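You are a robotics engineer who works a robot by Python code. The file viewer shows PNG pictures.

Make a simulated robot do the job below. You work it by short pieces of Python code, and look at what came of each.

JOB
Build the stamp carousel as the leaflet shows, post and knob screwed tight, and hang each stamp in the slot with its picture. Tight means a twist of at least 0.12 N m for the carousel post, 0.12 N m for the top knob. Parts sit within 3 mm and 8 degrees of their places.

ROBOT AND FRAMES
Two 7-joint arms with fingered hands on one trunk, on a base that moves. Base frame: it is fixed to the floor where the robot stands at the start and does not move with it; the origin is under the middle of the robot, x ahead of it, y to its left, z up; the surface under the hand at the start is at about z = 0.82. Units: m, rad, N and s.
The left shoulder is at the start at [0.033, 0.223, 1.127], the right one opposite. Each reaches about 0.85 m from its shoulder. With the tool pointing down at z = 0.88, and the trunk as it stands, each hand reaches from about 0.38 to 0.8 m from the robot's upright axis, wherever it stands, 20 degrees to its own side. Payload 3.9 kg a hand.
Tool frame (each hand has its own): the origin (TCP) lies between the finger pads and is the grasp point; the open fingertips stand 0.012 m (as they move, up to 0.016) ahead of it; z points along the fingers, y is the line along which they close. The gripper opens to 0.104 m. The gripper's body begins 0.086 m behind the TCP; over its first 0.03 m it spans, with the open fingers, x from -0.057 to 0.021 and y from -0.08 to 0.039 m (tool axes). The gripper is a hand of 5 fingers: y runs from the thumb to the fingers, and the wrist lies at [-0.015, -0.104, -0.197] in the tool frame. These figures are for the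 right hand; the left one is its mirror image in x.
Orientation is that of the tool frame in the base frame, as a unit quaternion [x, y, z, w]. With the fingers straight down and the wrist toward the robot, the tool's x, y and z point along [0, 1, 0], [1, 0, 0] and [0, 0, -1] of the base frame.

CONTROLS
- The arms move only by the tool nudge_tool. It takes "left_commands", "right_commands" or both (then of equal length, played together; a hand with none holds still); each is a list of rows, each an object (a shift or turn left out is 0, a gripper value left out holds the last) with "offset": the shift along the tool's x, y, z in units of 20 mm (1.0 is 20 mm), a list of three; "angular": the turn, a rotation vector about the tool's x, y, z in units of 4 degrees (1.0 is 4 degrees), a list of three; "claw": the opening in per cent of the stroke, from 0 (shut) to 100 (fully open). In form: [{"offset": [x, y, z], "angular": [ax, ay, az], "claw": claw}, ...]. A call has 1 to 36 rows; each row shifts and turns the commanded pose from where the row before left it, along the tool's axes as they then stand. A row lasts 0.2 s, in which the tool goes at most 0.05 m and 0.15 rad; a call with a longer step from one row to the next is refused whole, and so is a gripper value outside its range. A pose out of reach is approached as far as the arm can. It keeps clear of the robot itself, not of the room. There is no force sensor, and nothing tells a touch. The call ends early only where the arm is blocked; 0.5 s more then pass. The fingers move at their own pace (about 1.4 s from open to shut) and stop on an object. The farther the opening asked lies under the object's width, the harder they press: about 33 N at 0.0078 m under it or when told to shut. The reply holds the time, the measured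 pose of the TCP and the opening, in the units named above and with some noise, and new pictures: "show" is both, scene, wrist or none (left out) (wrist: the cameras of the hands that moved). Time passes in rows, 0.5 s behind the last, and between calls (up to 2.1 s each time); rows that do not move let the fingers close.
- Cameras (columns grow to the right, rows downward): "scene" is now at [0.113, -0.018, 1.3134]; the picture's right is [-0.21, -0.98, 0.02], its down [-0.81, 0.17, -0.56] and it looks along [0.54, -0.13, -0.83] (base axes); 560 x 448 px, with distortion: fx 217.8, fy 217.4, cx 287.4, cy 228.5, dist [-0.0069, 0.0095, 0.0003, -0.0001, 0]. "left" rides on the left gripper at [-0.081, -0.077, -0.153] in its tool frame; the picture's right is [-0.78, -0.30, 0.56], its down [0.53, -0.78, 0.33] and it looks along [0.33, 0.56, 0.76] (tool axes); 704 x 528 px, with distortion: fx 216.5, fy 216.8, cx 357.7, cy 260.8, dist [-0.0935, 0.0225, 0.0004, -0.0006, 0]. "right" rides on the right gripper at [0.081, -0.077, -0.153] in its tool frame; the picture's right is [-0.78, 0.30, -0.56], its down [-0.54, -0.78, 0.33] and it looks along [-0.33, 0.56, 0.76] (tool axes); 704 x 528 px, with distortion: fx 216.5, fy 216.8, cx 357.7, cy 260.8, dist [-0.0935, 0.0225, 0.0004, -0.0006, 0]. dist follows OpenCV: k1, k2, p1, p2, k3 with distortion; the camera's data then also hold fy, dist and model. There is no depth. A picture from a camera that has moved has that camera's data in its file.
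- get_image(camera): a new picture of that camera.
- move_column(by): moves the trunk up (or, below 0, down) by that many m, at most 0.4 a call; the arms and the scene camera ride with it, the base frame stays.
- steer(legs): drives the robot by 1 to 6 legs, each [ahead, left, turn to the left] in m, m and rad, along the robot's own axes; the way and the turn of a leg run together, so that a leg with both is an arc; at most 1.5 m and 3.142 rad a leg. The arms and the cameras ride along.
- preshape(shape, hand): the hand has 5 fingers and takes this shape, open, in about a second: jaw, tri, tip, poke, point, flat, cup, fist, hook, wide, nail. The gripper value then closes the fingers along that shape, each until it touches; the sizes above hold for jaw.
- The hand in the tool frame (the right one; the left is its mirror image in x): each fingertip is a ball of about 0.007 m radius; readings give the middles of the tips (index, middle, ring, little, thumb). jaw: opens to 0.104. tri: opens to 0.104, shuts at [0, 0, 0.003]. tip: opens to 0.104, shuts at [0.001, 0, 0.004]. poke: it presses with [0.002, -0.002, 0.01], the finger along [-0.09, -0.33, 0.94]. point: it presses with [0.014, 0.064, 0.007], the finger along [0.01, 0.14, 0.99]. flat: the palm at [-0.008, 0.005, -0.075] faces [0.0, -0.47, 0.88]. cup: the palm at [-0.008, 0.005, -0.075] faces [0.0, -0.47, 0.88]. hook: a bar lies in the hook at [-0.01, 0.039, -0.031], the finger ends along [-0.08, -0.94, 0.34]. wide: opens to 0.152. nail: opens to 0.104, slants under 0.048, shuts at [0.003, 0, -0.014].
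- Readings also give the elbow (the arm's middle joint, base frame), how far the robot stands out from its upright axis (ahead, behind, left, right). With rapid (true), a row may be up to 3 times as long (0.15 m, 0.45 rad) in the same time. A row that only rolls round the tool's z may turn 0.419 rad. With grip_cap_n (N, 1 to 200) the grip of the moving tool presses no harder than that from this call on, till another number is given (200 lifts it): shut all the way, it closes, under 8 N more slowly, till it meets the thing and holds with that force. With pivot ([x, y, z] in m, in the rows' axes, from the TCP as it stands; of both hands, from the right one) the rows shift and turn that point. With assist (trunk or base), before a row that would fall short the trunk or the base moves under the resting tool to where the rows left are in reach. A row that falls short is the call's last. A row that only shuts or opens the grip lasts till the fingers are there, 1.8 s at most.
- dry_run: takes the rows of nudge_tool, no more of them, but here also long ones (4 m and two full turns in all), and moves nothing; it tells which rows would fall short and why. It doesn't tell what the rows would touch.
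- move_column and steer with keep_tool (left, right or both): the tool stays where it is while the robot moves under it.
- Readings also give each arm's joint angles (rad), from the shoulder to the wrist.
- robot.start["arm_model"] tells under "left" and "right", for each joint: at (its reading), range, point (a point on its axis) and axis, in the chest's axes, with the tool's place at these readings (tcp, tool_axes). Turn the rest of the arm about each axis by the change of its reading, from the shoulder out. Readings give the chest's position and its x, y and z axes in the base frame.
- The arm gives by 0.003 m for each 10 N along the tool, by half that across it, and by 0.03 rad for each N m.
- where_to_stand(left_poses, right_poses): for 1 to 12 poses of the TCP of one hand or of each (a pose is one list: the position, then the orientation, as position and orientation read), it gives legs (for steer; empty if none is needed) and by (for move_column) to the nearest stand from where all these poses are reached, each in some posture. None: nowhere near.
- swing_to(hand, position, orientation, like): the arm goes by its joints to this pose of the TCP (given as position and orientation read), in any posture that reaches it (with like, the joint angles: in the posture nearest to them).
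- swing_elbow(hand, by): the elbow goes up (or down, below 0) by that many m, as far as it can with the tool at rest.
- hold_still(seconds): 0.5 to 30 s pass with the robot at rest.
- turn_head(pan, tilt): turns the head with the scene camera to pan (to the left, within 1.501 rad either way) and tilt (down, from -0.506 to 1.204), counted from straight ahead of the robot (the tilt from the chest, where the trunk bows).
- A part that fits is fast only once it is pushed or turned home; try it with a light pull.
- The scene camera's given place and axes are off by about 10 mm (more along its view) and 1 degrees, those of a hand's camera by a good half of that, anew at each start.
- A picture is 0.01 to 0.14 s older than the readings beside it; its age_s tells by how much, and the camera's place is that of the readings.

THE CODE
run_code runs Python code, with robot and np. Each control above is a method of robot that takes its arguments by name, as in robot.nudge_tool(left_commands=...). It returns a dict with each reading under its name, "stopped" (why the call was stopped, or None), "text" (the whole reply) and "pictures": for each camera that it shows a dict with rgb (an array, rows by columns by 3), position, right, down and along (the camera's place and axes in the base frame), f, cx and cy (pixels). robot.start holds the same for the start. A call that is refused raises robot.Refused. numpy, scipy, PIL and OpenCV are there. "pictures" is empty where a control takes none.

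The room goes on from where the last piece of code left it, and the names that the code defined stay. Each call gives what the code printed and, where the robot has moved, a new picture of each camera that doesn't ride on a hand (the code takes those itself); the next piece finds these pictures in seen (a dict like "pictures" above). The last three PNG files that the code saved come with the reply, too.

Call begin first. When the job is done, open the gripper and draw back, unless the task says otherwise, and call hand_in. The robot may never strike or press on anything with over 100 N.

Request:
begin()

```text
The code runs in /workdir/runs/start0.
time_s: 0.0
left_position: [0.5235, 0.3028, 1.1333]
left_orientation: [0.707, 0.707, -0.001, -0.001]
left_gripper_width: 0.1037
left_shape: jaw
left_fingertips: [[-0.0057, 0.0586, 0.0028], [0.0109, 0.0587, 0.0045], [0.028, 0.0603, 0.0003], [0.0426, 0.0567, -0.0192], [-0.0003, -0.0587, 0.0017]]
left_joint angles: [1.541, 0.85, -0.7, 1.702, 1.119, -1.857, 0.572]
left_elbow: [0.2589, 0.4616, 1.117]
right_position: [0.5521, -0.2462, 1.0899]
right_orientation: [0.707, 0.707, -0.001, 0.0]
right_gripper_width: 0.1034
right_shape: jaw
right_fingertips: [[0.0062, 0.0578, 0.0027], [-0.0112, 0.0586, 0.0034], [-0.0278, 0.0584, 0.0006], [-0.0426, 0.0573, -0.0194], [-0.0003, -0.0594, 0.0021]]
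right_joint angles: [1.574, 0.799, -0.934, 1.707, -2.039, 1.7, -2.424]
right_elbow: [0.2725, -0.4466, 1.1218]
trunk travel left (down, up): [-0.244, 0.147]
robot x, y, heading: [-0.0023, 0.0017, -0.002]
stands out: [0.628, 0.396, 0.541, 0.526]
chest position: [-0.0054, 0.0013, 1.1291]
chest axes: [[0.9968, 0.0, -0.0805], [0.0, 1.0, -0.0002], [0.0805, 0.0002, 0.9968]]
head pan, tilt: [-0.216, 0.899]
at 0 s; pictures: scene
```

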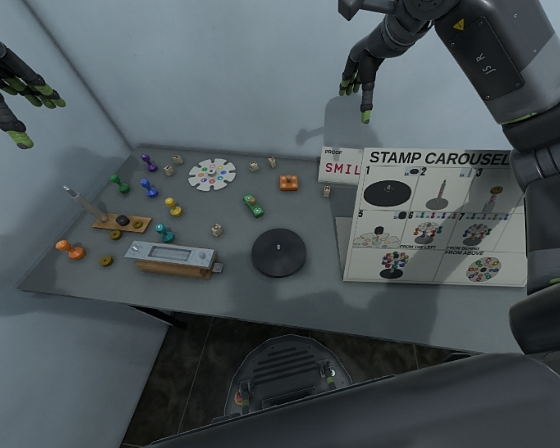

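```python
from PIL import Image
import cv2, json
print(robot.start.keys())
print(robot.start['text'] if 'text' in robot.start else '')
def save(p,name,scale=1,crop=None):
    im=p['rgb'] if isinstance(p,dict) else p
    if crop: im=im[crop[1]:crop[3],crop[0]:crop[2]]
    im=cv2.resize(np.ascontiguousarray(im),None,fx=scale,fy=scale,interpolation=cv2.INTER_CUBIC)
    Image.fromarray(im).save(name)
pics={}
for c in ['scene','left','right']:
    r=robot.get_image(camera=c)
    pics[c]=r['pictures'][c]
    print({k:v for k,v in pics[c].items() if k!='rgb'})
save(pics['scene'],'a.png',3,(0,120,560,330))
save(pics['left'],'b.png',2)
save(pics['right'],'c.png',2)
print(robot.start['arm_model'])
```

```text
dict_keys(['stopped', 'text', 'time_s', 'left_position', 'left_orientation', 'left_gripper_width', 'left_shape', 'left_fingertips', 'left_joint angles', 'left_elbow', 'right_position', 'right_orientation', 'right_gripper_width', 'right_shape', 'right_fingertips', 'right_joint angles', 'right_elbow', 'trunk travel left (down, up)', 'robot x, y, heading', 'stands out', 'chest position', 'chest axes', 'head pan, tilt', 'pictures', 'arm_model'])
time_s: 0.0
left_position: [0.5235, 0.3028, 1.1333]
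left_orientation: [0.707, 0.707, -0.001, -0.001]
left_gripper_width: 0.1037
left_shape: jaw
left_fingertips: [[-0.0057, 0.0586, 0.0028], [0.0109, 0.0587, 0.0045], [0.028, 0.0603, 0.0003], [0.0426, 0.0567, -0.0192], [-0.0003, -0.0587, 0.0017]]
left_joint angles: [1.541, 0.85, -0.7, 1.702, 1.119, -1.857, 0.572]
left_elbow: [0.2589, 0.4616, 1.117]
right_position: [0.5521, -0.2462, 1.0899]
right_orientation: [0.707, 0.707, -0.001, 0.0]
right_gripper_width: 0.1034
right_shape: jaw
right_fingertips: [[0.0062, 0.0578, 0.0027], [-0.0112, 0.0586, 0.0034], [-0.0278, 0.0584, 0.0006], [-0.0426, 0.0573, -0.0194], [-0.0003, -0.0594, 0.0021]]
right_joint angles: [1.574, 0.799, -0.934, 1.707, -2.039, 1.7, -2.424]
right_elbow: [0.2725, -0.4466, 1.1218]
trunk travel left (down, up): [-0.244, 0.147]
robot x, y, heading: [-0.0023, 0.0017, -0.002]
stands out: [0.628, 0.396, 0.541, 0.526]
chest position: [-0.0054, 0.0013, 1.1291]
chest axes: [[0.9968, 0.0, -0.0805], [0.0, 1.0, -0.0002], [0.0805, 0.0002, 0.9968]]
head pan, tilt: [-0.216, 0.899]
{'position': array([ 0.113 , -0.018 ,  1.3134]), 'right': array([-0.2141, -0.9766,  0.0175]), 'down': array([-0.8124,  0.1681, -0.5583]), 'along': array([ 0.5423, -0.1337, -0.8295]), 'f': 217.8, 'cx': 287.4, 'cy': 228.5, 'fy': 217.4, 'dist': array([-0.0069,  0.0095,  0.0003, -0.0001,  0.    ]), 'model': 'radial', 'age_s': 0.118}
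{'position': array([0.4478, 0.221 , 1.2861]), 'right': array([-0.2968, -0.7756, -0.5571]), 'down': array([-0.7773,  0.5351, -0.3308]), 'along': array([ 0.5547,  0.3348, -0.7616]), 'f': 216.5, 'cx': 357.7, 'cy': 260.8, 'fy': 216.8, 'dist': array([-0.0935,  0.0225,  0.0004, -0.0006,  0.    ]), 'model': 'radial', 'age_s': 0.106}
{'position': array([ 0.4748, -0.1644,  1.2426]), 'right': array([ 0.2979, -0.7753,  0.5569]), 'down': array([-0.7775, -0.5356, -0.3297]), 'along': array([ 0.5539, -0.3348, -0.7623]), 'f': 216.5, 'cx': 357.7, 'cy': 260.8, 'fy': 216.8, 'dist': array([-0.0935,  0.0225,  0.0004, -0.0006,  0.    ]), 'model': 'radial', 'age_s': 0.117}
{'left': {'at': [1.54113, 0.84998, -0.7004, 1.70117, 1.11876, -1.85668, 0.57229], 'range': [[-1.15192, 2.96706], [-0.40143, 2.56563], [-2.56563, 2.56563], [0.03491, 2.51327], [-2.86234, 2.86234], [-2.00713, 2.00713], [-3.00197, 3.00197]], 'point': [[0.038, 0.1533, 0.0005], [0.038, 0.2228, 0.0006], [0.1028, 0.2967, -0.0012], [0.2642, 0.4604, 0.0096], [0.3188, 0.424, 0.0834], [0.4042, 0.3171, 0.237], [0.4408, 0.3171, 0.1959]], 'axis': [[0.0, -1.0, -0.0002], [0.0279, -0.0002, 0.9996], [-0.6598, -0.7512, 0.0183], [0.5562, -0.5045, -0.6604], [-0.4153, 0.5196, -0.7467], [-0.4046, -0.8407, -0.36], [-0.6646, -0.0001, 0.7472]], 'slides': [False, False, False, False, False, False, False], 'tcp': [0.5243, 0.3021, 0.0488], 'tool_axes': [[-0.0001, 1.0, 0.0001], [0.9967, 0.0001, 0.0811], [0.0811, 0.0001, -0.9967]]}, 'right': {'at': [1.57499, 0.79988, -0.9334, 1.70746, -2.03785, 1.69978, -2.42374], 'range': [[-1.15192, 2.96706], [-0.40143, 2.56563], [-2.56563, 2.56563], [0.03491, 2.51327], [-2.86234, 2.86234], [-2.00713, 2.00713], [-3.00197, 3.00197]], 'point': [[0.038, -0.1537, 0.0005], [0.038, -0.2233, 0.0005], [0.1065, -0.2937, 0.0009],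 [0.2777, -0.447, 0.0138], [0.3388, -0.3966, 0.0728], [0.436, -0.2624, 0.1947], [0.4725, -0.2624, 0.1536]], 'axis': [[0.0, -1.0, -0.0002], [0.006, 0.0002, -1.0], [0.6968, -0.7172, 0.0041], [-0.4316, -0.4148, 0.801], [0.4726, 0.6523, 0.5925], [-0.4917, 0.7532, -0.437], [0.6645, 0.0002, -0.7473]], 'slides': [False, False, False, False, False, False, False], 'tcp': [0.5561, -0.2474, 0.0065], 'tool_axes': [[-0.0001, 1.0, 0.0001], [0.9967, 0.0001, 0.0809], [0.0809, 0.0001, -0.9967]]}}
at 0 s; pictures: a.png, b.png, c.png
```

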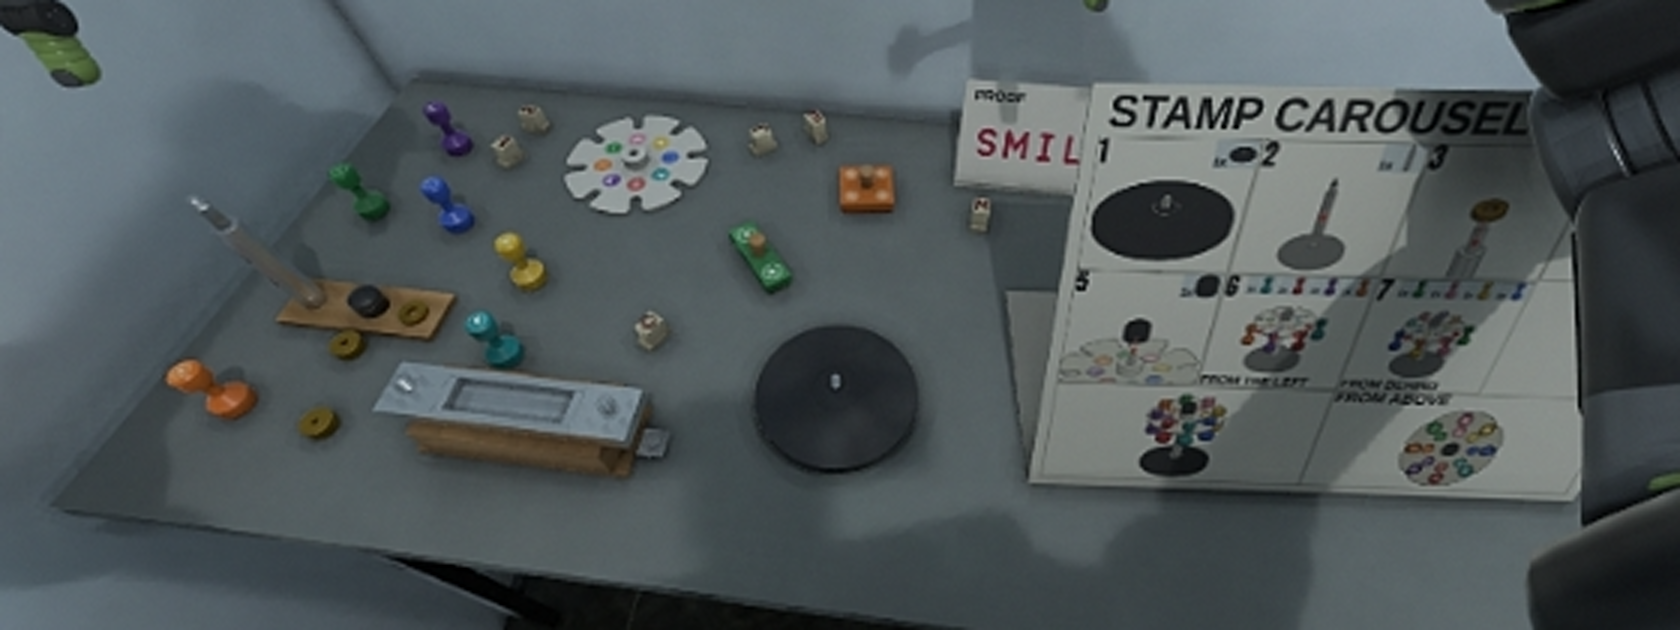

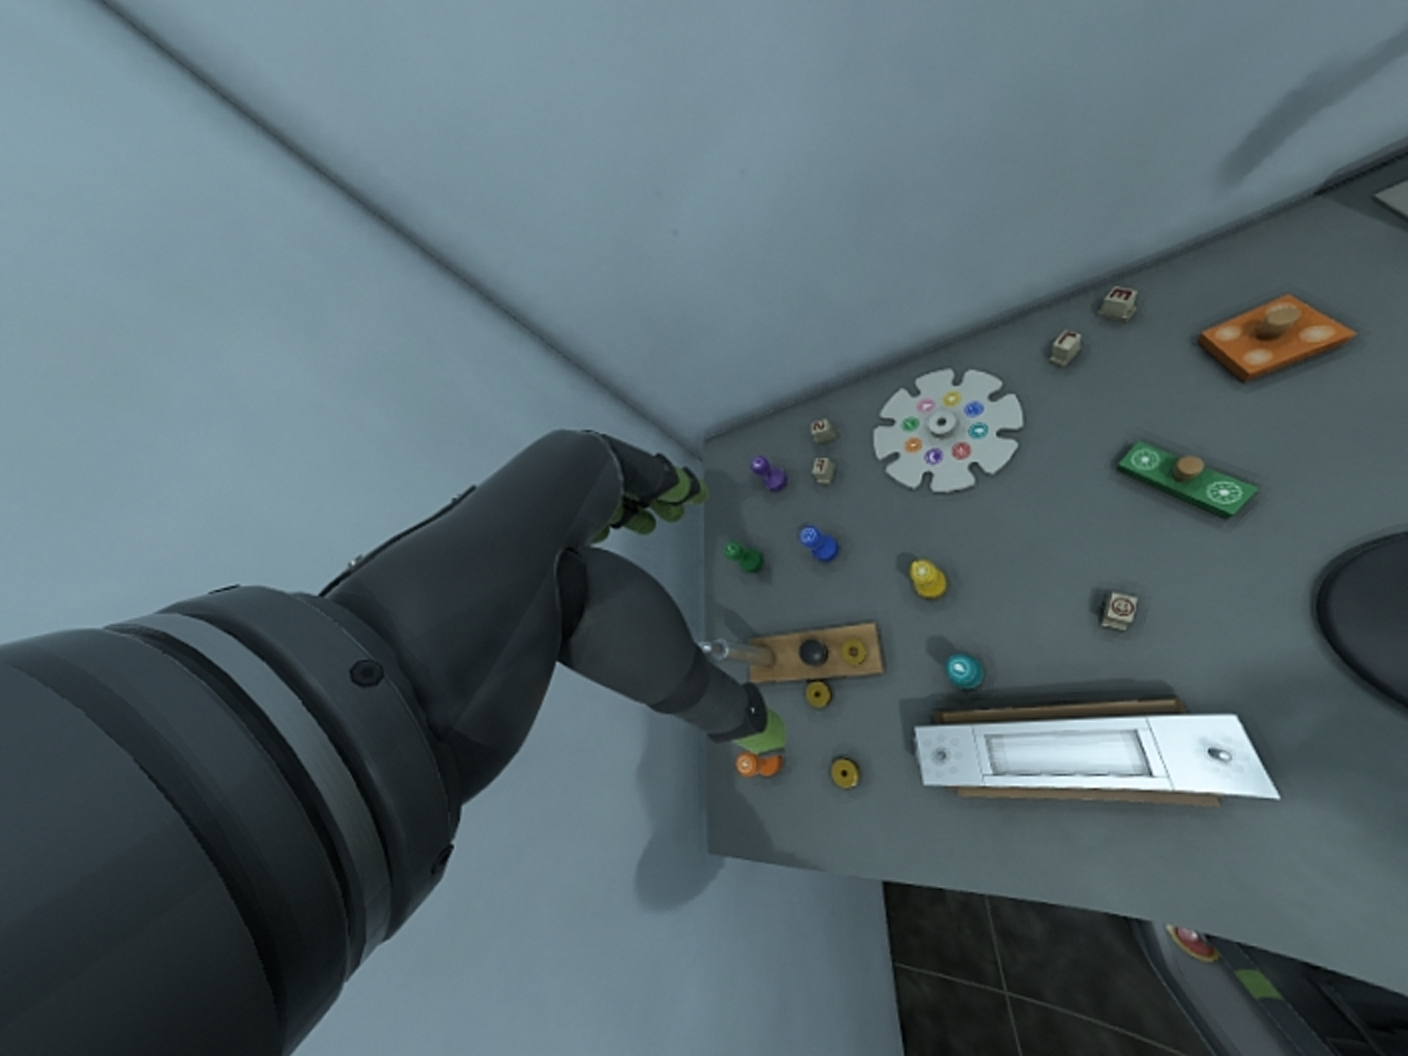

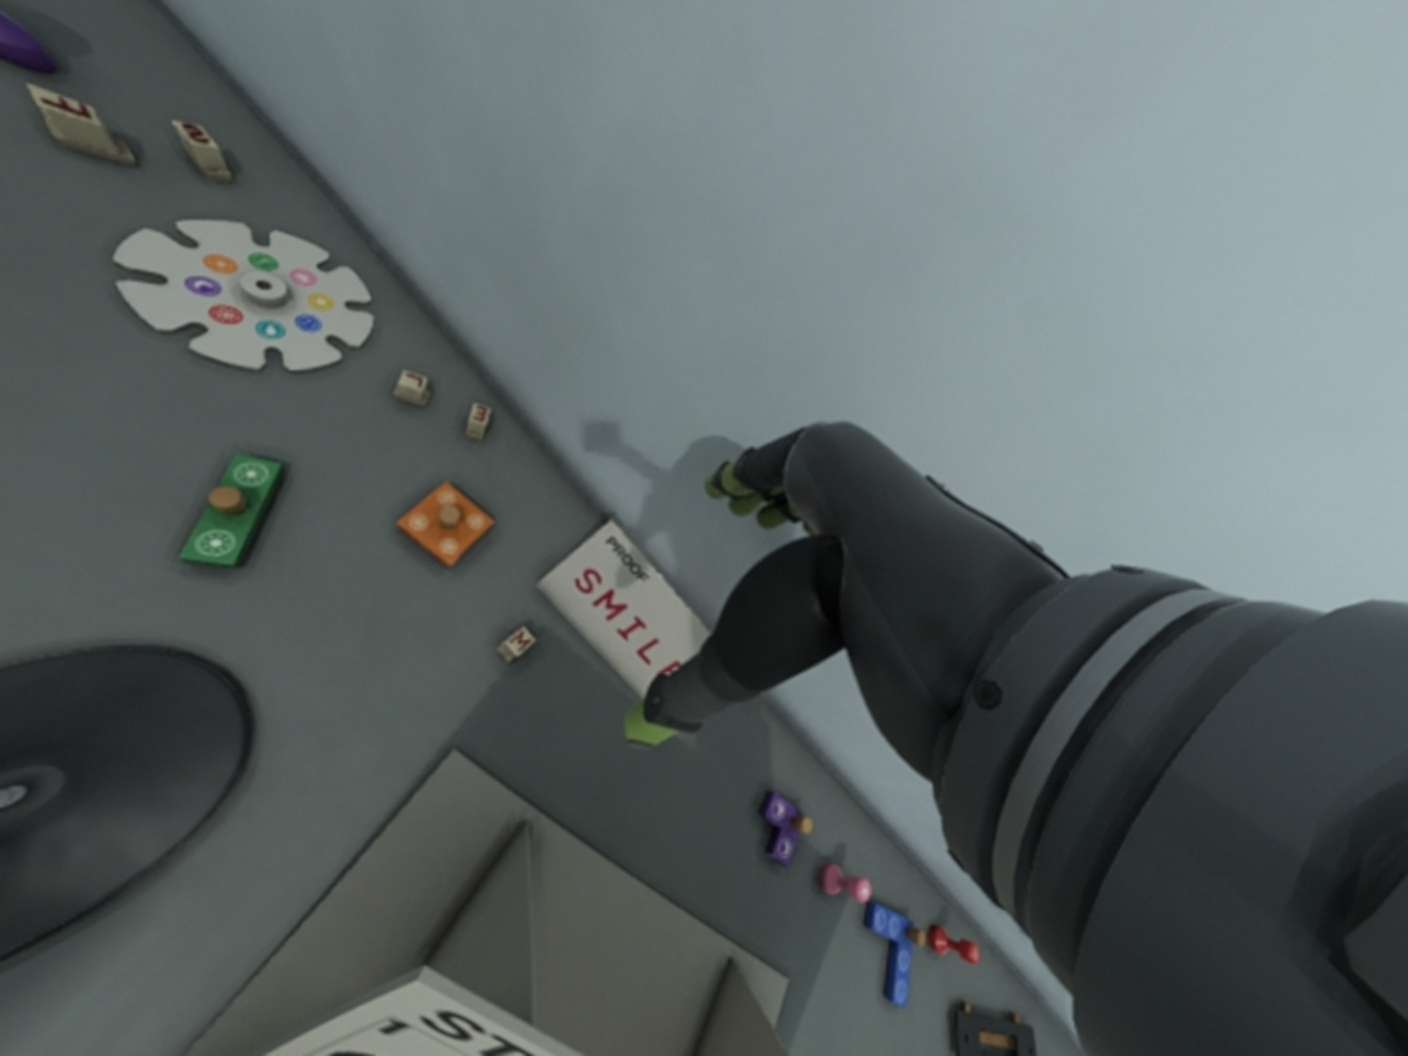

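```python
views={}
for i,(p,t) in enumerate([(-0.9,0.75),(0.6,0.8),(-0.55,0.85)]):
    r=robot.turn_head(pan=p,tilt=t)
    views[i]=r['pictures']['scene']
save(views[0],'a.png',2.5)
save(views[1],'b.png',2.5)
save(views[2],'c.png',4,(200,100,520,340))
```

```text
at 5 s; pictures: scene, a.png, b.png, c.png
```

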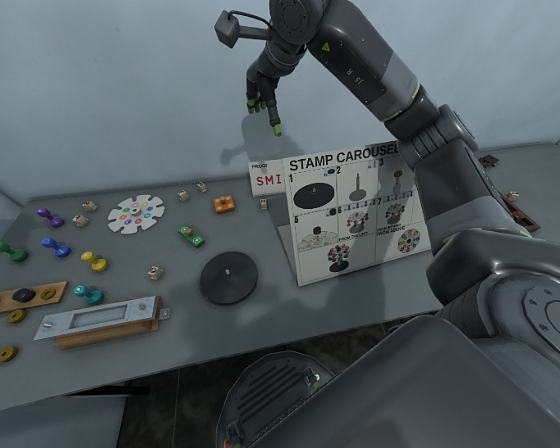

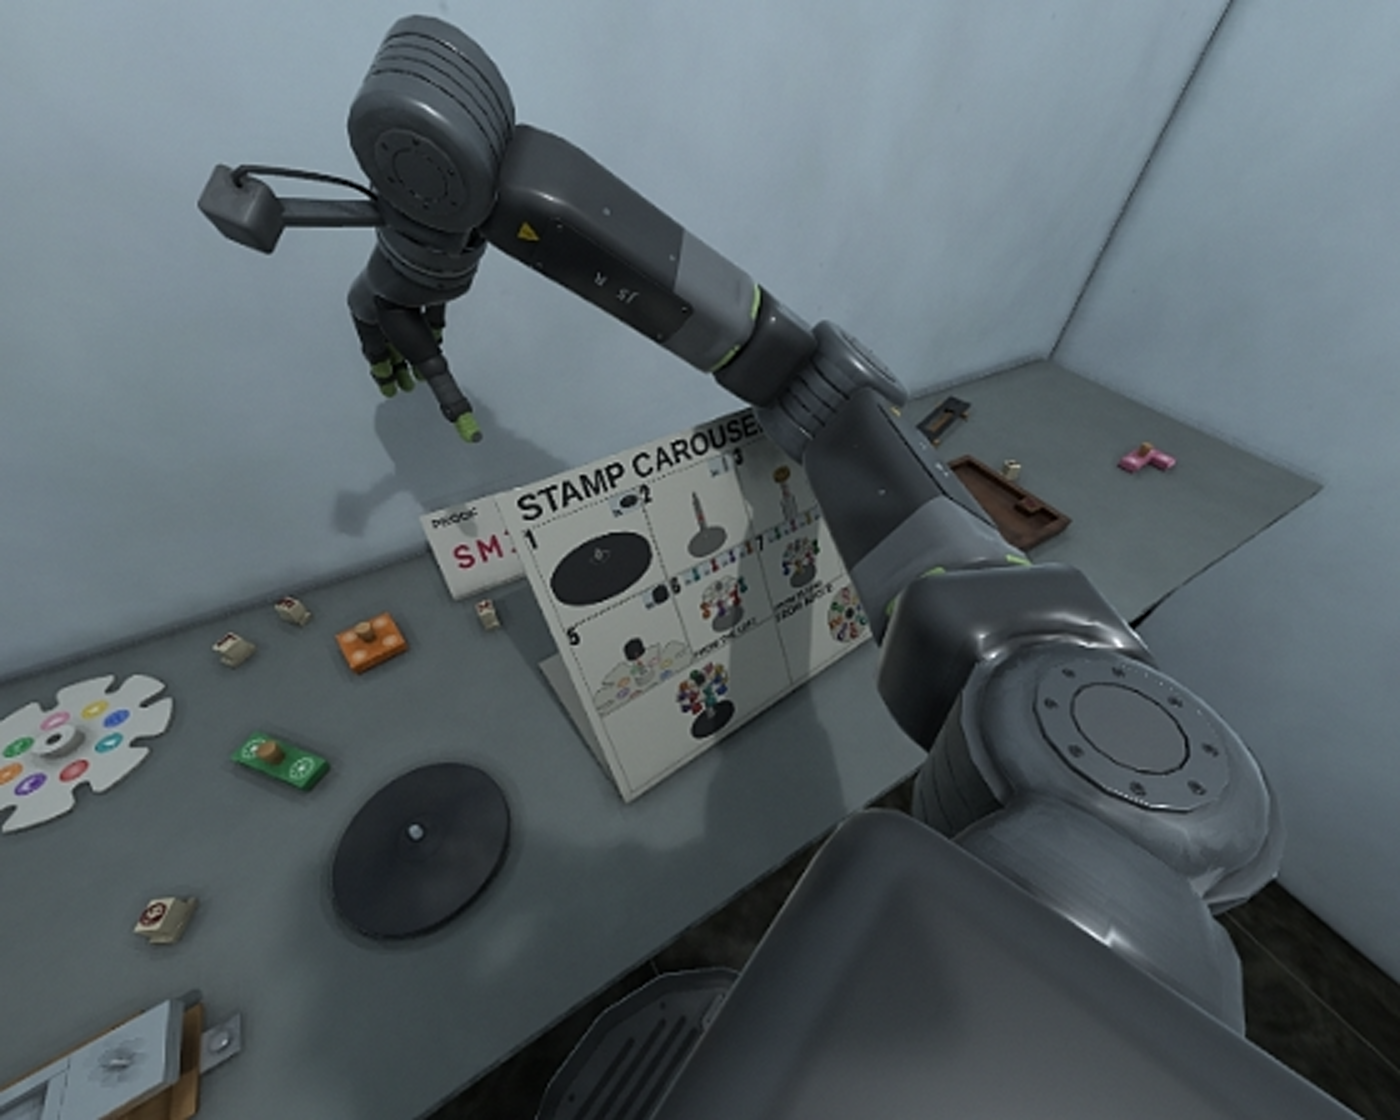

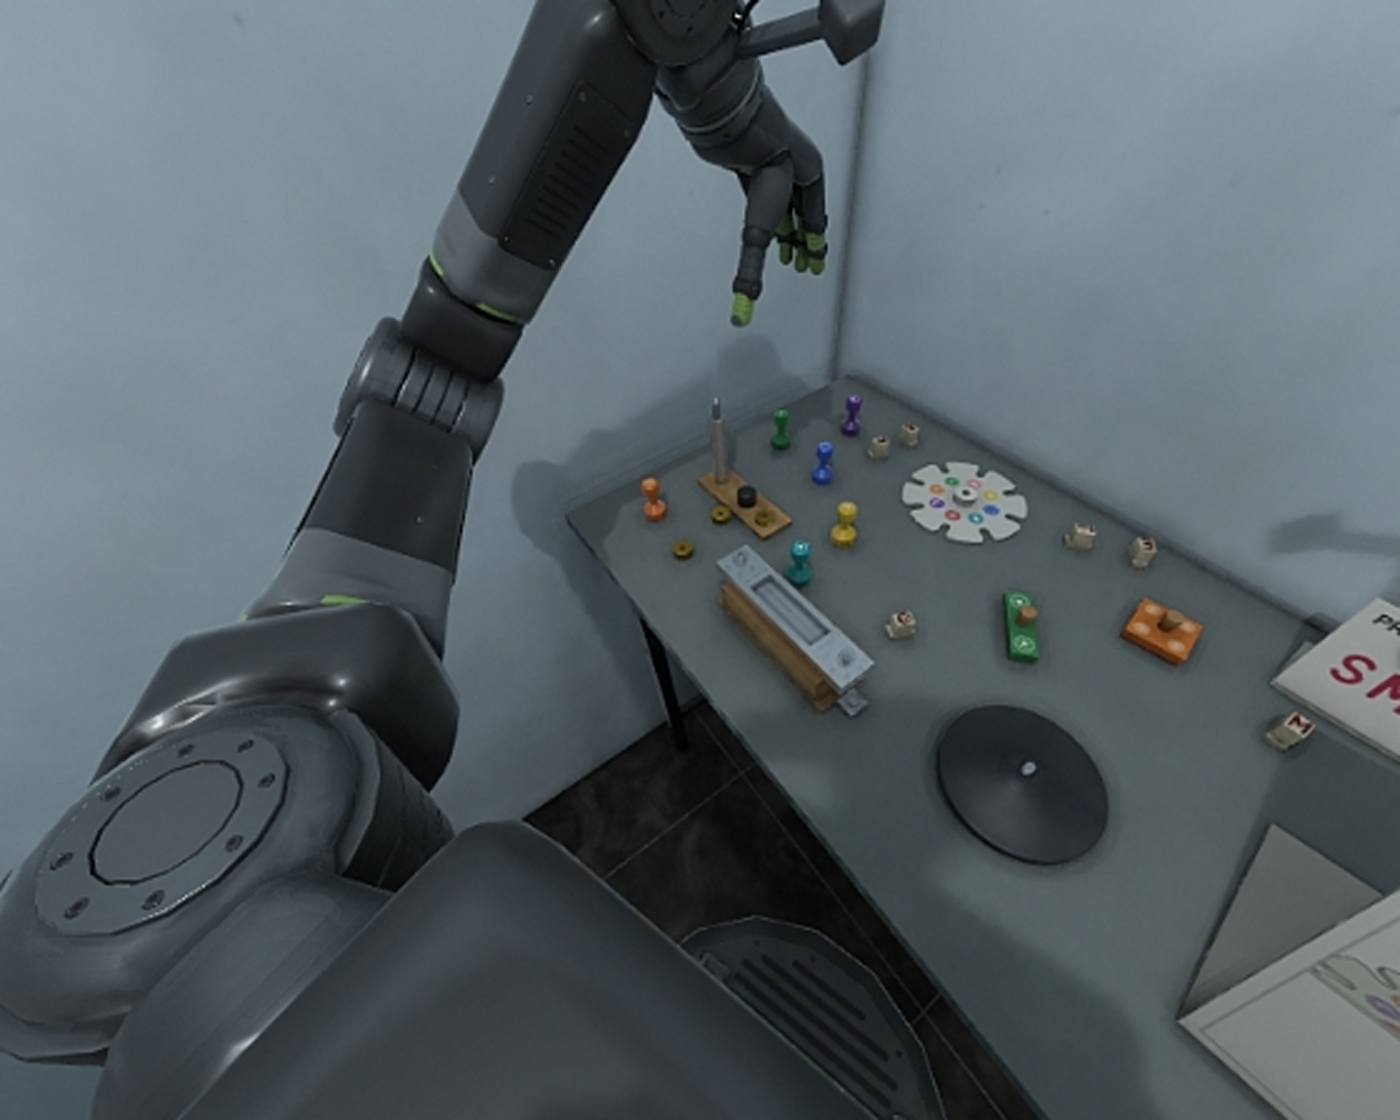

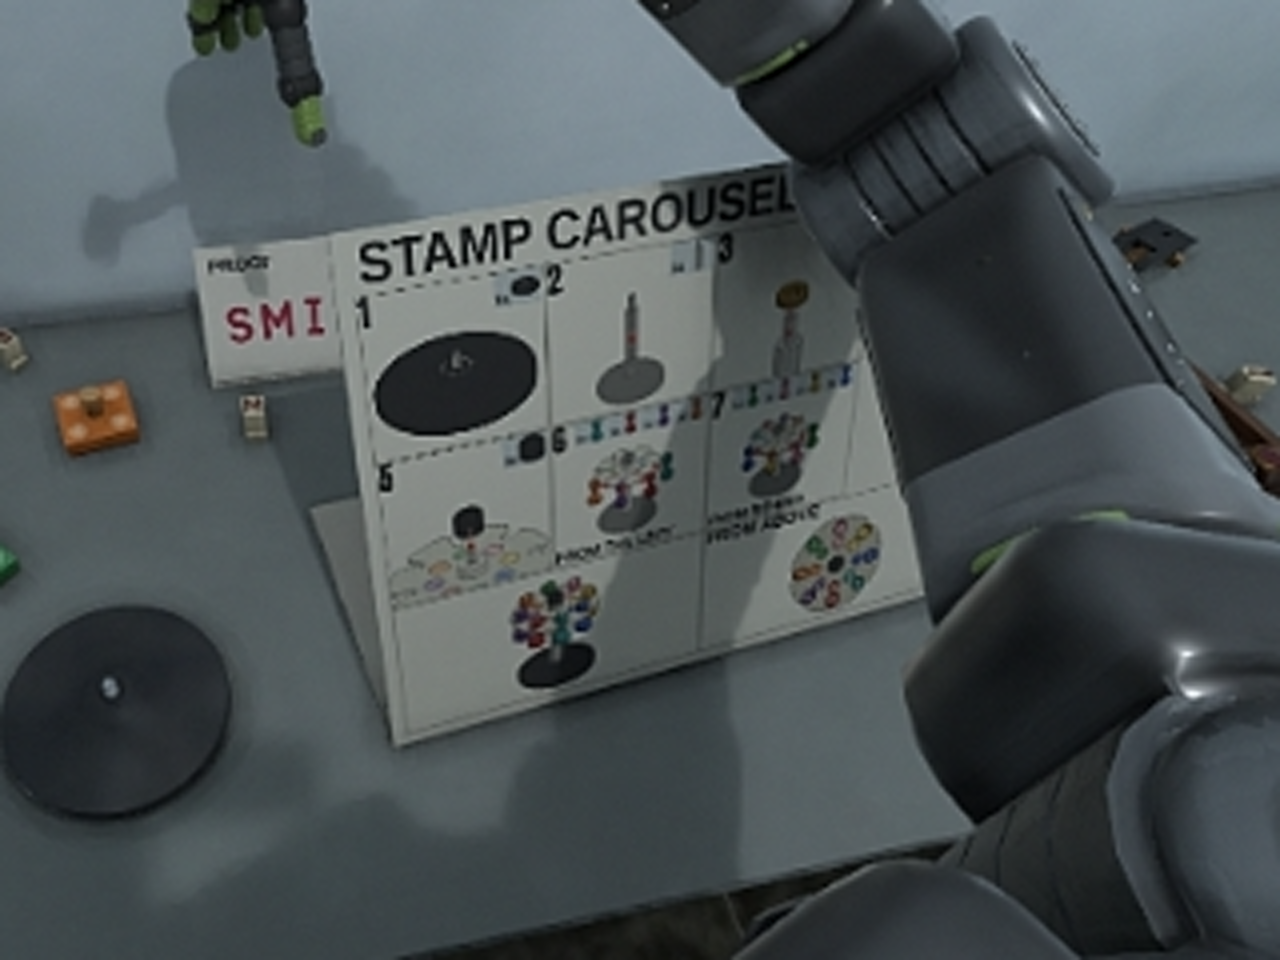

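```python
lib=r'''
import numpy as np, cv2, pickle
from PIL import Image, ImageDraw
from scipy.spatial.transform import Rotation as Rot, Slerp
from scipy.optimize import least_squares
np.set_printoptions(precision=4,suppress=True,linewidth=150)
def Kof(p): return np.array([[p['f'],0,p['cx']],[0,p['fy'],p['cy']],[0,0,1.]])
def Rof(p):
    M=np.array([p['right'],p['down'],p['along']]).T
    u,s,vt=np.linalg.svd(M); return u@vt
def ray(p,uv):
    x=cv2.undistortPointsIter(np.array(uv,float).reshape(-1,1,2),Kof(p),np.array(p['dist']),None,None,(cv2.TERM_CRITERIA_COUNT|cv2.TERM_CRITERIA_EPS,50,1e-9)).reshape(-1,2)
    d=np.c_[x,np.ones(len(x))]@Rof(p).T
    d/=np.linalg.norm(d,axis=1)[:,None]
    return d[0] if np.ndim(uv)==1 else d
def onz(p,uv,z=0.82):
    d=ray(p,uv); o=np.array(p['position'])
    t=(z-o[2])/d[...,2]
    return o+d*np.asarray(t)[...,None]
def proj(p,X):
    X=np.array(X,float); c=(X.reshape(-1,3)-p['position'])@Rof(p)
    x=c[:,0]/c[:,2]; y=c[:,1]/c[:,2]; k1,k2,p1,p2,k3=p['dist']
    r2=x*x+y*y; f=1+k1*r2+k2*r2*r2+k3*r2**3
    xd=x*f+2*p1*x*y+p2*(r2+2*x*x); yd=y*f+p1*(r2+2*y*y)+2*p2*x*y
    uv=np.c_[p['f']*xd+p['cx'],p['fy']*yd+p['cy']]
    return uv[0] if X.ndim==1 else uv
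def tri(obs):
    A=np.zeros((3,3));b=np.zeros(3)
    for p,uv in obs:
        d=ray(p,uv);M=np.eye(3)-np.outer(d,d);A+=M;b+=M@p['position']
    X=np.linalg.solve(A,b)
    return X,[float(np.round(np.linalg.norm(proj(p,X)-uv),2)) for p,uv in obs]
def save(p,name,scale=1,crop=None):
    im=p['rgb'] if isinstance(p,dict) else p
    if crop is not None: im=im[crop[1]:crop[3],crop[0]:crop[2]]
    im=cv2.resize(np.ascontiguousarray(im),None,fx=scale,fy=scale,interpolation=cv2.INTER_CUBIC)
    Image.fromarray(im).save(name)
'''
open('lib.py','w').write(lib); exec(lib)
s=pics['scene'];L=pics['left'];Rr=pics['right']
def S(x,y): return (x/3-1/3,120+y/3-1/3)
def H(x,y): return (x/2-.25,y/2-.25)
print('disc hub',tri([(s,S(635,152)),(L,H(941,422)),(Rr,H(263,286))]))
print('green knob',tri([(s,S(757,240)),(L,H(1189,466)),(Rr,H(226,498))]))
print('corner',tri([(s,S(415,75)),(L,H(705,440))]))
print('corner',tri([(s,S(52,510)),(L,H(710,853))]))
print('post top',tri([(s,S(194,201)),(L,H(700,648))]))
for n,uv in dict(base=(835,395),leafBL=(1031,483),leafBR=(1577,498),edge=(900,625),wall=(900,110),orange=(232,400),purple=(455,143),green=(370,205),blue=(455,218),yellow=(527,275),teal=(503,350),washer1=(319,423),washer2=(346,345),washer3=(413,313),knob=(367,305),post=(312,297)).items():
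    print(n,onz(s,S(*uv)))
print('leaf TL',tri([(s,S(1093,84)),(Rr,H(425,968))]))
print('pink',onz(Rr,H(830,880)),'red',onz(Rr,H(938,940)))
print('far corners',onz(views[0],(1050/2.5,358/2.5)),onz(views[0],(1322/2.5,487/2.5)))
```

```text
disc hub (array([0.7049, 0.117 , 0.8367]), [7.24, 5.91, 11.52])
green knob (array([0.5395, 0.0019, 0.8498]), [6.88, 7.77, 13.09])
corner (array([1.0148, 0.4148, 0.7456]), [2.02, 2.25])
corner (array([0.4209, 0.5918, 0.7776]), [9.94, 6.17])
post top (array([0.6   , 0.4373, 0.9193]), [6.45, 5.66])
base [ 0.3718 -0.059   0.82  ]
leafBL [ 0.2634 -0.1952  0.82  ]
leafBR [ 0.1635 -0.6116  0.82  ]
edge [ 0.185  -0.0689  0.82  ]
wall [ 0.727  -0.2057  0.82  ]
orange [0.4699 0.4306 0.82  ]
purple [0.7669 0.2924 0.82  ]
green [0.6846 0.3645 0.82  ]
blue [0.6489 0.2785 0.82  ]
yellow [0.5583 0.2032 0.82  ]
teal [0.4755 0.2182 0.82  ]
washer1 [0.4328 0.3571 0.82  ]
washer2 [0.5087 0.3521 0.82  ]
washer3 [0.5333 0.3009 0.82  ]
knob [0.5512 0.3429 0.82  ]
post [0.5708 0.3932 0.82  ]
leaf TL (array([ 0.4104, -0.2146,  1.075 ]), [6.58, 20.13])
pink [ 0.4527 -0.648   0.82  ] red [ 0.4222 -0.8734  0.82  ]
far corners [ 0.2281 -1.5358  0.82  ] [-0.278  -1.3386  0.82  ]
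at 5 s; pictures: none, as the robot has not moved
```

```python
import time
t=time.time()
r=robot.get_image(camera='left'); print(time.time()-t); print(r['text'])
A=[]
t=time.time()
for i in range(6):
    r=robot.hold_still(seconds=0.5); A.append(list(r['left_position'])+list(r['left_orientation'])+list(r['right_position'])+[r['left_gripper_width']])
print(time.time()-t)
print(np.array(A)); print(r['text'])
print([m for m in dir(robot) if not m.startswith('_')])
```

```text
0.6897621154785156
taken
2.0090417861938477
[[ 0.5237  0.3033  1.1331  0.707   0.707  -0.001  -0.001   0.5521 -0.2462  1.0896  0.1037]
 [ 0.5237  0.3032  1.1331  0.707   0.707  -0.001  -0.001   0.5521 -0.2462  1.0896  0.1037]
 [ 0.5237  0.3033  1.1331  0.707   0.707  -0.001  -0.001   0.5521 -0.2462  1.0896  0.1037]
 [ 0.5237  0.3033  1.1331  0.707   0.707  -0.001  -0.001   0.5521 -0.2462  1.0896  0.1037]
 [ 0.5237  0.3032  1.1331  0.707   0.707  -0.001  -0.001   0.5521 -0.2462  1.0896  0.1037]
 [ 0.5237  0.3033  1.1331  0.707   0.707  -0.001  -0.001   0.5521 -0.2462  1.0896  0.1037]]
time_s: 8.3
left_position: [0.5237, 0.3033, 1.1331]
left_orientation: [0.707, 0.707, -0.001, -0.001]
left_gripper_width: 0.1037
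left_shape: jaw
left_fingertips: [[-0.0057, 0.0586, 0.0028], [0.0109, 0.0587, 0.0045], [0.028, 0.0603, 0.0003], [0.0426, 0.0567, -0.0192], [-0.0003, -0.0587, 0.0017]]
left_joint angles: [1.541, 0.85, -0.7, 1.7, 1.119, -1.857, 0.571]
left_elbow: [0.2589, 0.4616, 1.117]
right_position: [0.5521, -0.2462, 1.0896]
right_orientation: [0.707, 0.707, -0.001, 0.0]
right_gripper_width: 0.1034
right_shape: jaw
right_fingertips: [[0.0062, 0.0578, 0.0027], [-0.0112, 0.0586, 0.0034], [-0.0278, 0.0584, 0.0006], [-0.0426, 0.0573, -0.0194], [-0.0003, -0.0594, 0.0021]]
right_joint angles: [1.574, 0.799, -0.934, 1.707, -2.037, 1.7, -2.424]
right_elbow: [0.2721, -0.4467, 1.1204]
trunk travel left (down, up): [-0.244, 0.147]
robot x, y, heading: [-0.0023, 0.0017, -0.002]
stands out: [0.628, 0.396, 0.541, 0.526]
chest position: [-0.0054, 0.0013, 1.1291]
chest axes: [[0.9968, 0.0, -0.0805], [0.0, 1.0, -0.0002], [0.0805, 0.0002, 0.9968]]
head pan, tilt: [-0.548, 0.85]
['Refused', 'start']
at 8 s; pictures: scene
```

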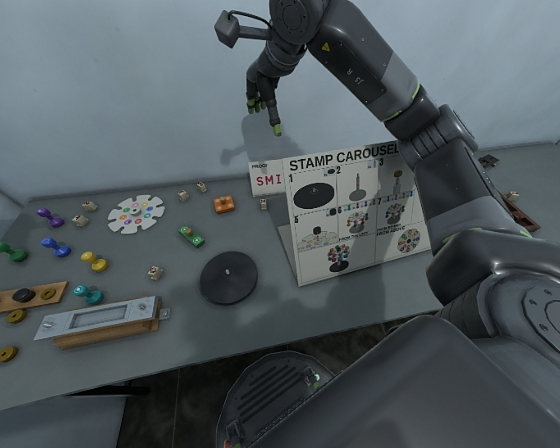

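```python
lib2=r'''
ST={'r':None}
def upd(r):
    ST['r']=r; return r
def now(t=0.5): return upd(robot.hold_still(seconds=t))
def pose(h,r=None):
    r=r or ST['r']
    return np.array(r[h+'_position'],float),Rot.from_quat(r[h+'_orientation']).as_matrix()
RD=np.array([[0,1,0],[1,0,0],[0,0,-1.]]).T
def Rz(a): return Rot.from_euler('z',a,degrees=True).as_matrix()
def Rx(a): return Rot.from_euler('x',a,degrees=True).as_matrix()
def Ry(a): return Rot.from_euler('y',a,degrees=True).as_matrix()
def ori(yaw=0,pitch=0,roll=0):
    # yaw about world z ; pitch>0: fingers point forward (toward +y tool heading), roll about heading axis
    return Rz(yaw)@Ry(-pitch)@Rx(roll)@RD
def mkrows(p,R,wps,step=0.02,astep=0.1,claw=None):
    rows=[]
    for wp in wps:
        p1,R1=np.array(wp[0],float),wp[1]
        rv=Rot.from_matrix(R.T@R1).as_rotvec()
        n=max(1,int(np.ceil(max(np.linalg.norm(p1-p)/step,np.linalg.norm(rv)/astep)-1e-6)))
        dp=(p1-p)/n; dR=Rot.from_rotvec(rv/n).as_matrix()
        for i in range(n):
            row={'offset':[float(v) for v in R.T@dp/0.02],'angular':[float(v) for v in np.degrees(rv/n)/4]}
            if claw is not None: row['claw']=float(claw)
            rows.append(row); R=R@dR
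        p=p1; R=R1
    return rows
def play(h,rows,**kw):
    for i in range(0,len(rows),36):
        r=upd(robot.nudge_tool(**{h+'_commands':rows[i:i+36]},**kw))
        if r['stopped']:
            print('STOPPED',r['stopped']); break
    return r
def path(h,wps,step=0.025,astep=0.1,claw=None,**kw):
    p,R=pose(h)
    return play(h,mkrows(p,R,wps,step,astep,claw),**kw)
def go(h,p1=None,R1=None,step=0.025,astep=0.1,claw=None,**kw):
    p,R=pose(h)
    p1=p if p1 is None else np.array(p1,float); R1=R if R1 is None else R1
    r=path(h,[(p1,R1)],step,astep,claw,**kw)
    return r
def err(h,p1,R1):
    p,R=pose(h); return (p-p1)*1000,np.degrees(Rot.from_matrix(R@R1.T).as_rotvec())
def dry(h,wps,step=0.15,astep=0.4):
    p,R=pose(h)
    r=robot.dry_run(**{h+'_commands':mkrows(p,R,wps,step,astep)}); return r['text']
def shift(h,d,step=0.02,claw=None,**kw):
    p,R=pose(h); return path(h,[(p+np.array(d),R)],step,0.1,claw,**kw)
def grip(h,claw,n=1,**kw):
    return play(h,[{'claw':float(claw)}]*n,**kw)
def st(h):
    r=ST['r'];p,R=pose(h)
    print(h,'p',p,'y',R[:,1],'z',R[:,2],'w',r[h+'_gripper_width'],'\n  q',r[h+'_joint angles'],'elbow',r[h+'_elbow'])
SHOTS=[]
def shot(c,n=1):
    ims=[]
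    for i in range(n):
        p=robot.get_image(camera=c)['pictures'][c]; ims.append(p['rgb'].astype(np.float32))
    p=dict(p); p['rgb']=np.clip(np.mean(ims,0)+.5,0,255).astype(np.uint8)
    p['cam']=c; p['raw']={k:np.array(p[k]) for k in ['position','right','down','along']}
    p['rd']={k:v for k,v in ST['r'].items() if k not in('pictures','text')}
    p['id']=len(SHOTS); SHOTS.append(p)
    if 'fix' in globals(): fix(p)
    return p
'''
open('lib2.py','w').write(lib2); exec(lib2)
now()
print(dry('left',[((0.50,0.15,1.05),ori(0))]))
a=shot('left');b=shot('left')
print(np.std(a['rgb'].astype(float)-b['rgb']))
go('left',(0.50,0.22,1.08),ori(0)); st('left')
a=shot('left',2)
save(a,'a.png',2)
```

```text
every row is in reach
left fingertips at the last pose, as now bent (base frame): [[0.557, 0.143, 1.049], [0.558, 0.16, 1.048], [0.559, 0.177, 1.052], [0.556, 0.192, 1.071], [0.44, 0.149, 1.05]]
3.477683751597272
left p [0.4995 0.2205 1.0818] y [ 1.      0.     -0.0028] z [-0.0028  0.     -1.    ] w 0.1037 
  q [1.52, 0.817, -0.878, 1.929, 1.119, -1.801, 0.878] elbow [0.271, 0.4537, 1.1087]
at 11 s; pictures: scene, a.png
```

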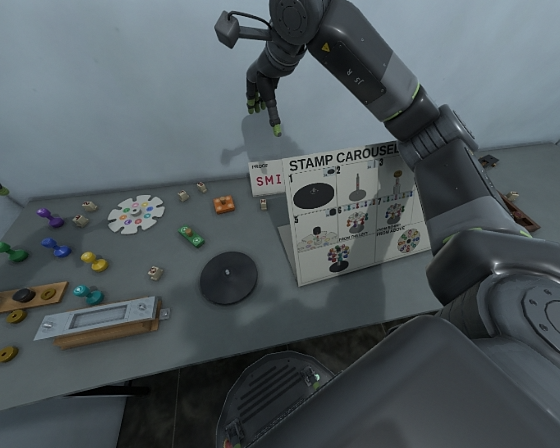

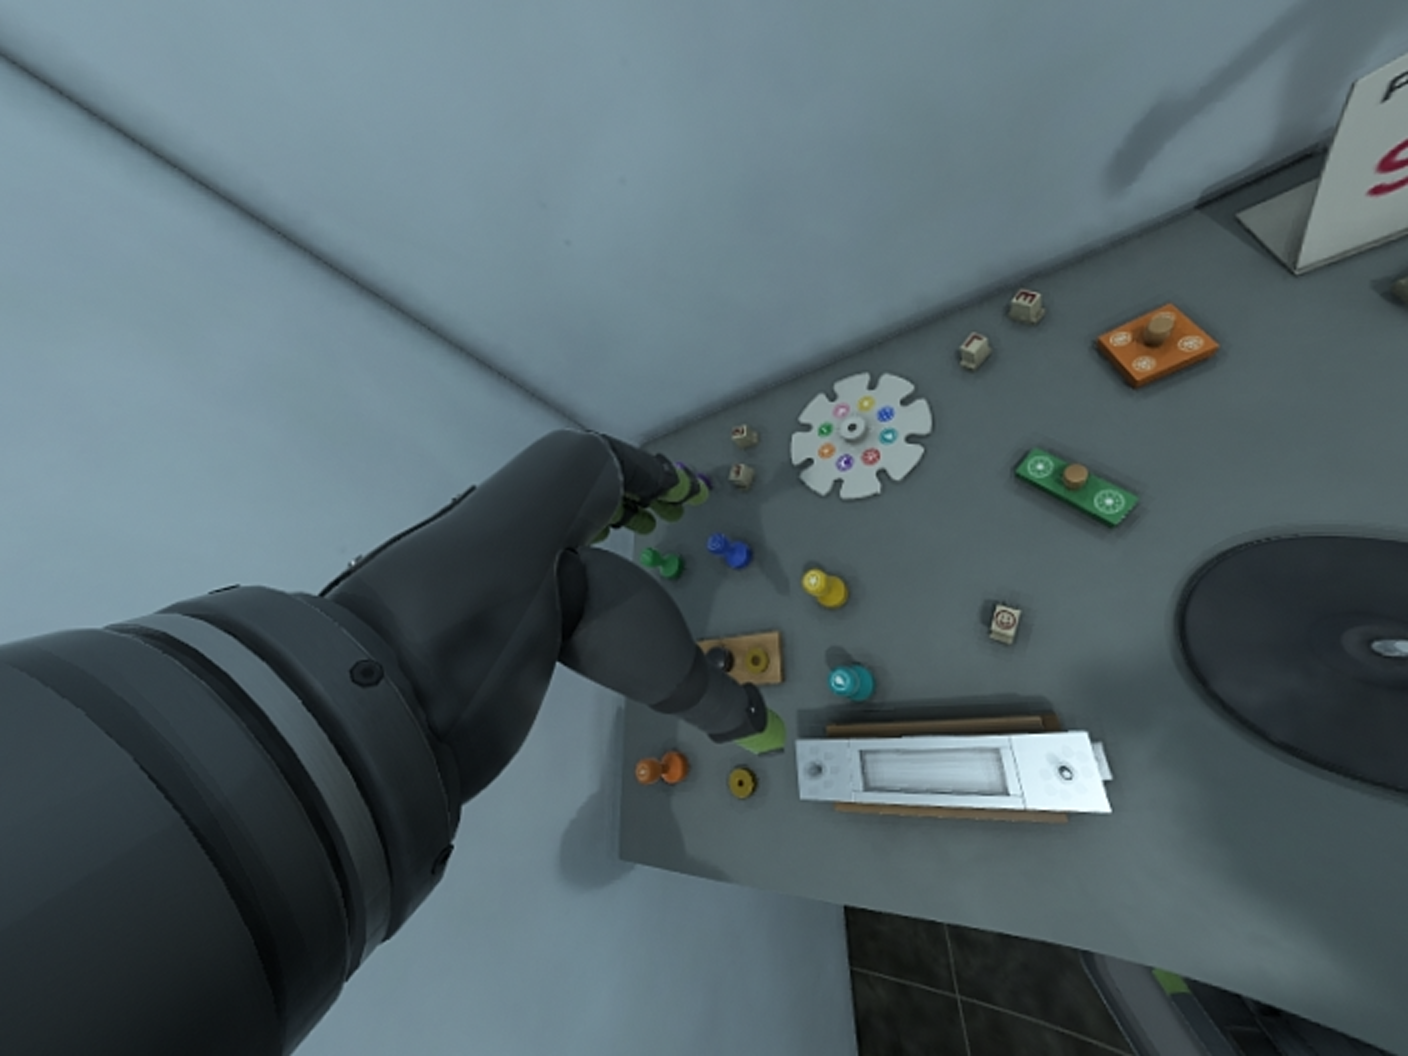

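```python
calL=[a]
for p_,o_ in [((0.55,0.22,1.00),(0,0,0)),((0.60,0.12,0.99),(-25,0,0)),((0.50,0.10,0.99),(-40,0,0)),((0.46,0.16,0.99),(-15,-10,0)),((0.52,0.22,1.02),(-45,0,0)),((0.60,0.24,1.03),(-20,-12,-10)),((0.56,0.16,1.0),(20,0,0)),((0.55,0.20,1.05),(-10,15,10))]:
    t=dry('left',[(p_,ori(*o_))])
    if not t.startswith('every'): print(p_,t); continue
    go('left',p_,ori(*o_)); now(); st('left')
    calL.append(shot('left',2))
ims=[c['rgb'] for c in calL]
while len(ims)<9: ims.append(ims[0]*0)
save(np.vstack([np.hstack(ims[i*3:i*3+3]) for i in range(3)]),'a.png',0.9)
```

```text
left p [0.5488 0.2197 1.0001] y [ 1.     -0.      0.0042] z [ 0.0042  0.0014 -1.    ] w 0.1037 
  q [1.375, 0.803, -0.972, 1.833, 0.96, -1.585, 0.833] elbow [0.2652, 0.4497, 1.0761]
left p [0.6015 0.1203 0.9904] y [ 0.907  -0.4212 -0.0011] z [-0.0017 -0.0011 -1.    ] w 0.1037 
  q [1.41, 0.539, -1.002, 1.522, 1.063, -1.4, 0.401] elbow [0.3171, 0.3786, 1.0689]
left p [0.4983 0.1006 0.9896] y [ 0.7638 -0.6455  0.0028] z [-0.0001 -0.0045 -1.    ] w 0.1037 
  q [1.342, 0.679, -0.969, 1.894, 1.21, -1.419, 0.374] elbow [0.2879, 0.419, 1.0602]
left p [0.4604 0.1583 0.9906] y [ 0.9528 -0.2508 -0.171 ] z [-0.1645  0.0469 -0.9853] w 0.1037 
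  q [1.388, 0.756, -0.979, 2.007, 1.182, -1.716, 0.817] elbow [0.278, 0.4382, 1.0721]
left p [0.5209 0.2203 1.0206] y [ 0.7043 -0.7099  0.0026] z [ 0.0026 -0.0011 -1.    ] w 0.1037 
  q [1.351, 0.89, -0.848, 1.724, 1.475, -1.428, -0.051] elbow [0.2439, 0.4677, 1.0761]
left p [0.6004 0.2411 1.0292] y [ 0.9191 -0.3314 -0.213 ] z [-0.2568 -0.0939 -0.9619] w 0.1037 
  q [1.536, 0.646, -0.939, 1.199, 1.347, -1.597, 0.199] elbow [0.3047, 0.4067, 1.1048]
left p [0.5611 0.159  1.0017] y [0.94   0.3412 0.0072] z [ 0.0067  0.0026 -1.    ] w 0.1037 
  q [1.491, 0.571, -1.131, 1.747, 0.822, -1.808, 1.271] elbow [0.3153, 0.3872, 1.089]
left p [0.5502 0.1998 1.0474] y [ 0.9521 -0.1642  0.2579] z [ 0.2799  0.1292 -0.9513] w 0.1037 
  q [1.518, 0.846, -1.114, 2.009, 0.822, -1.487, 0.822] elbow [0.2639, 0.4557, 1.1054]
at 28 s; pictures: scene, a.png
```

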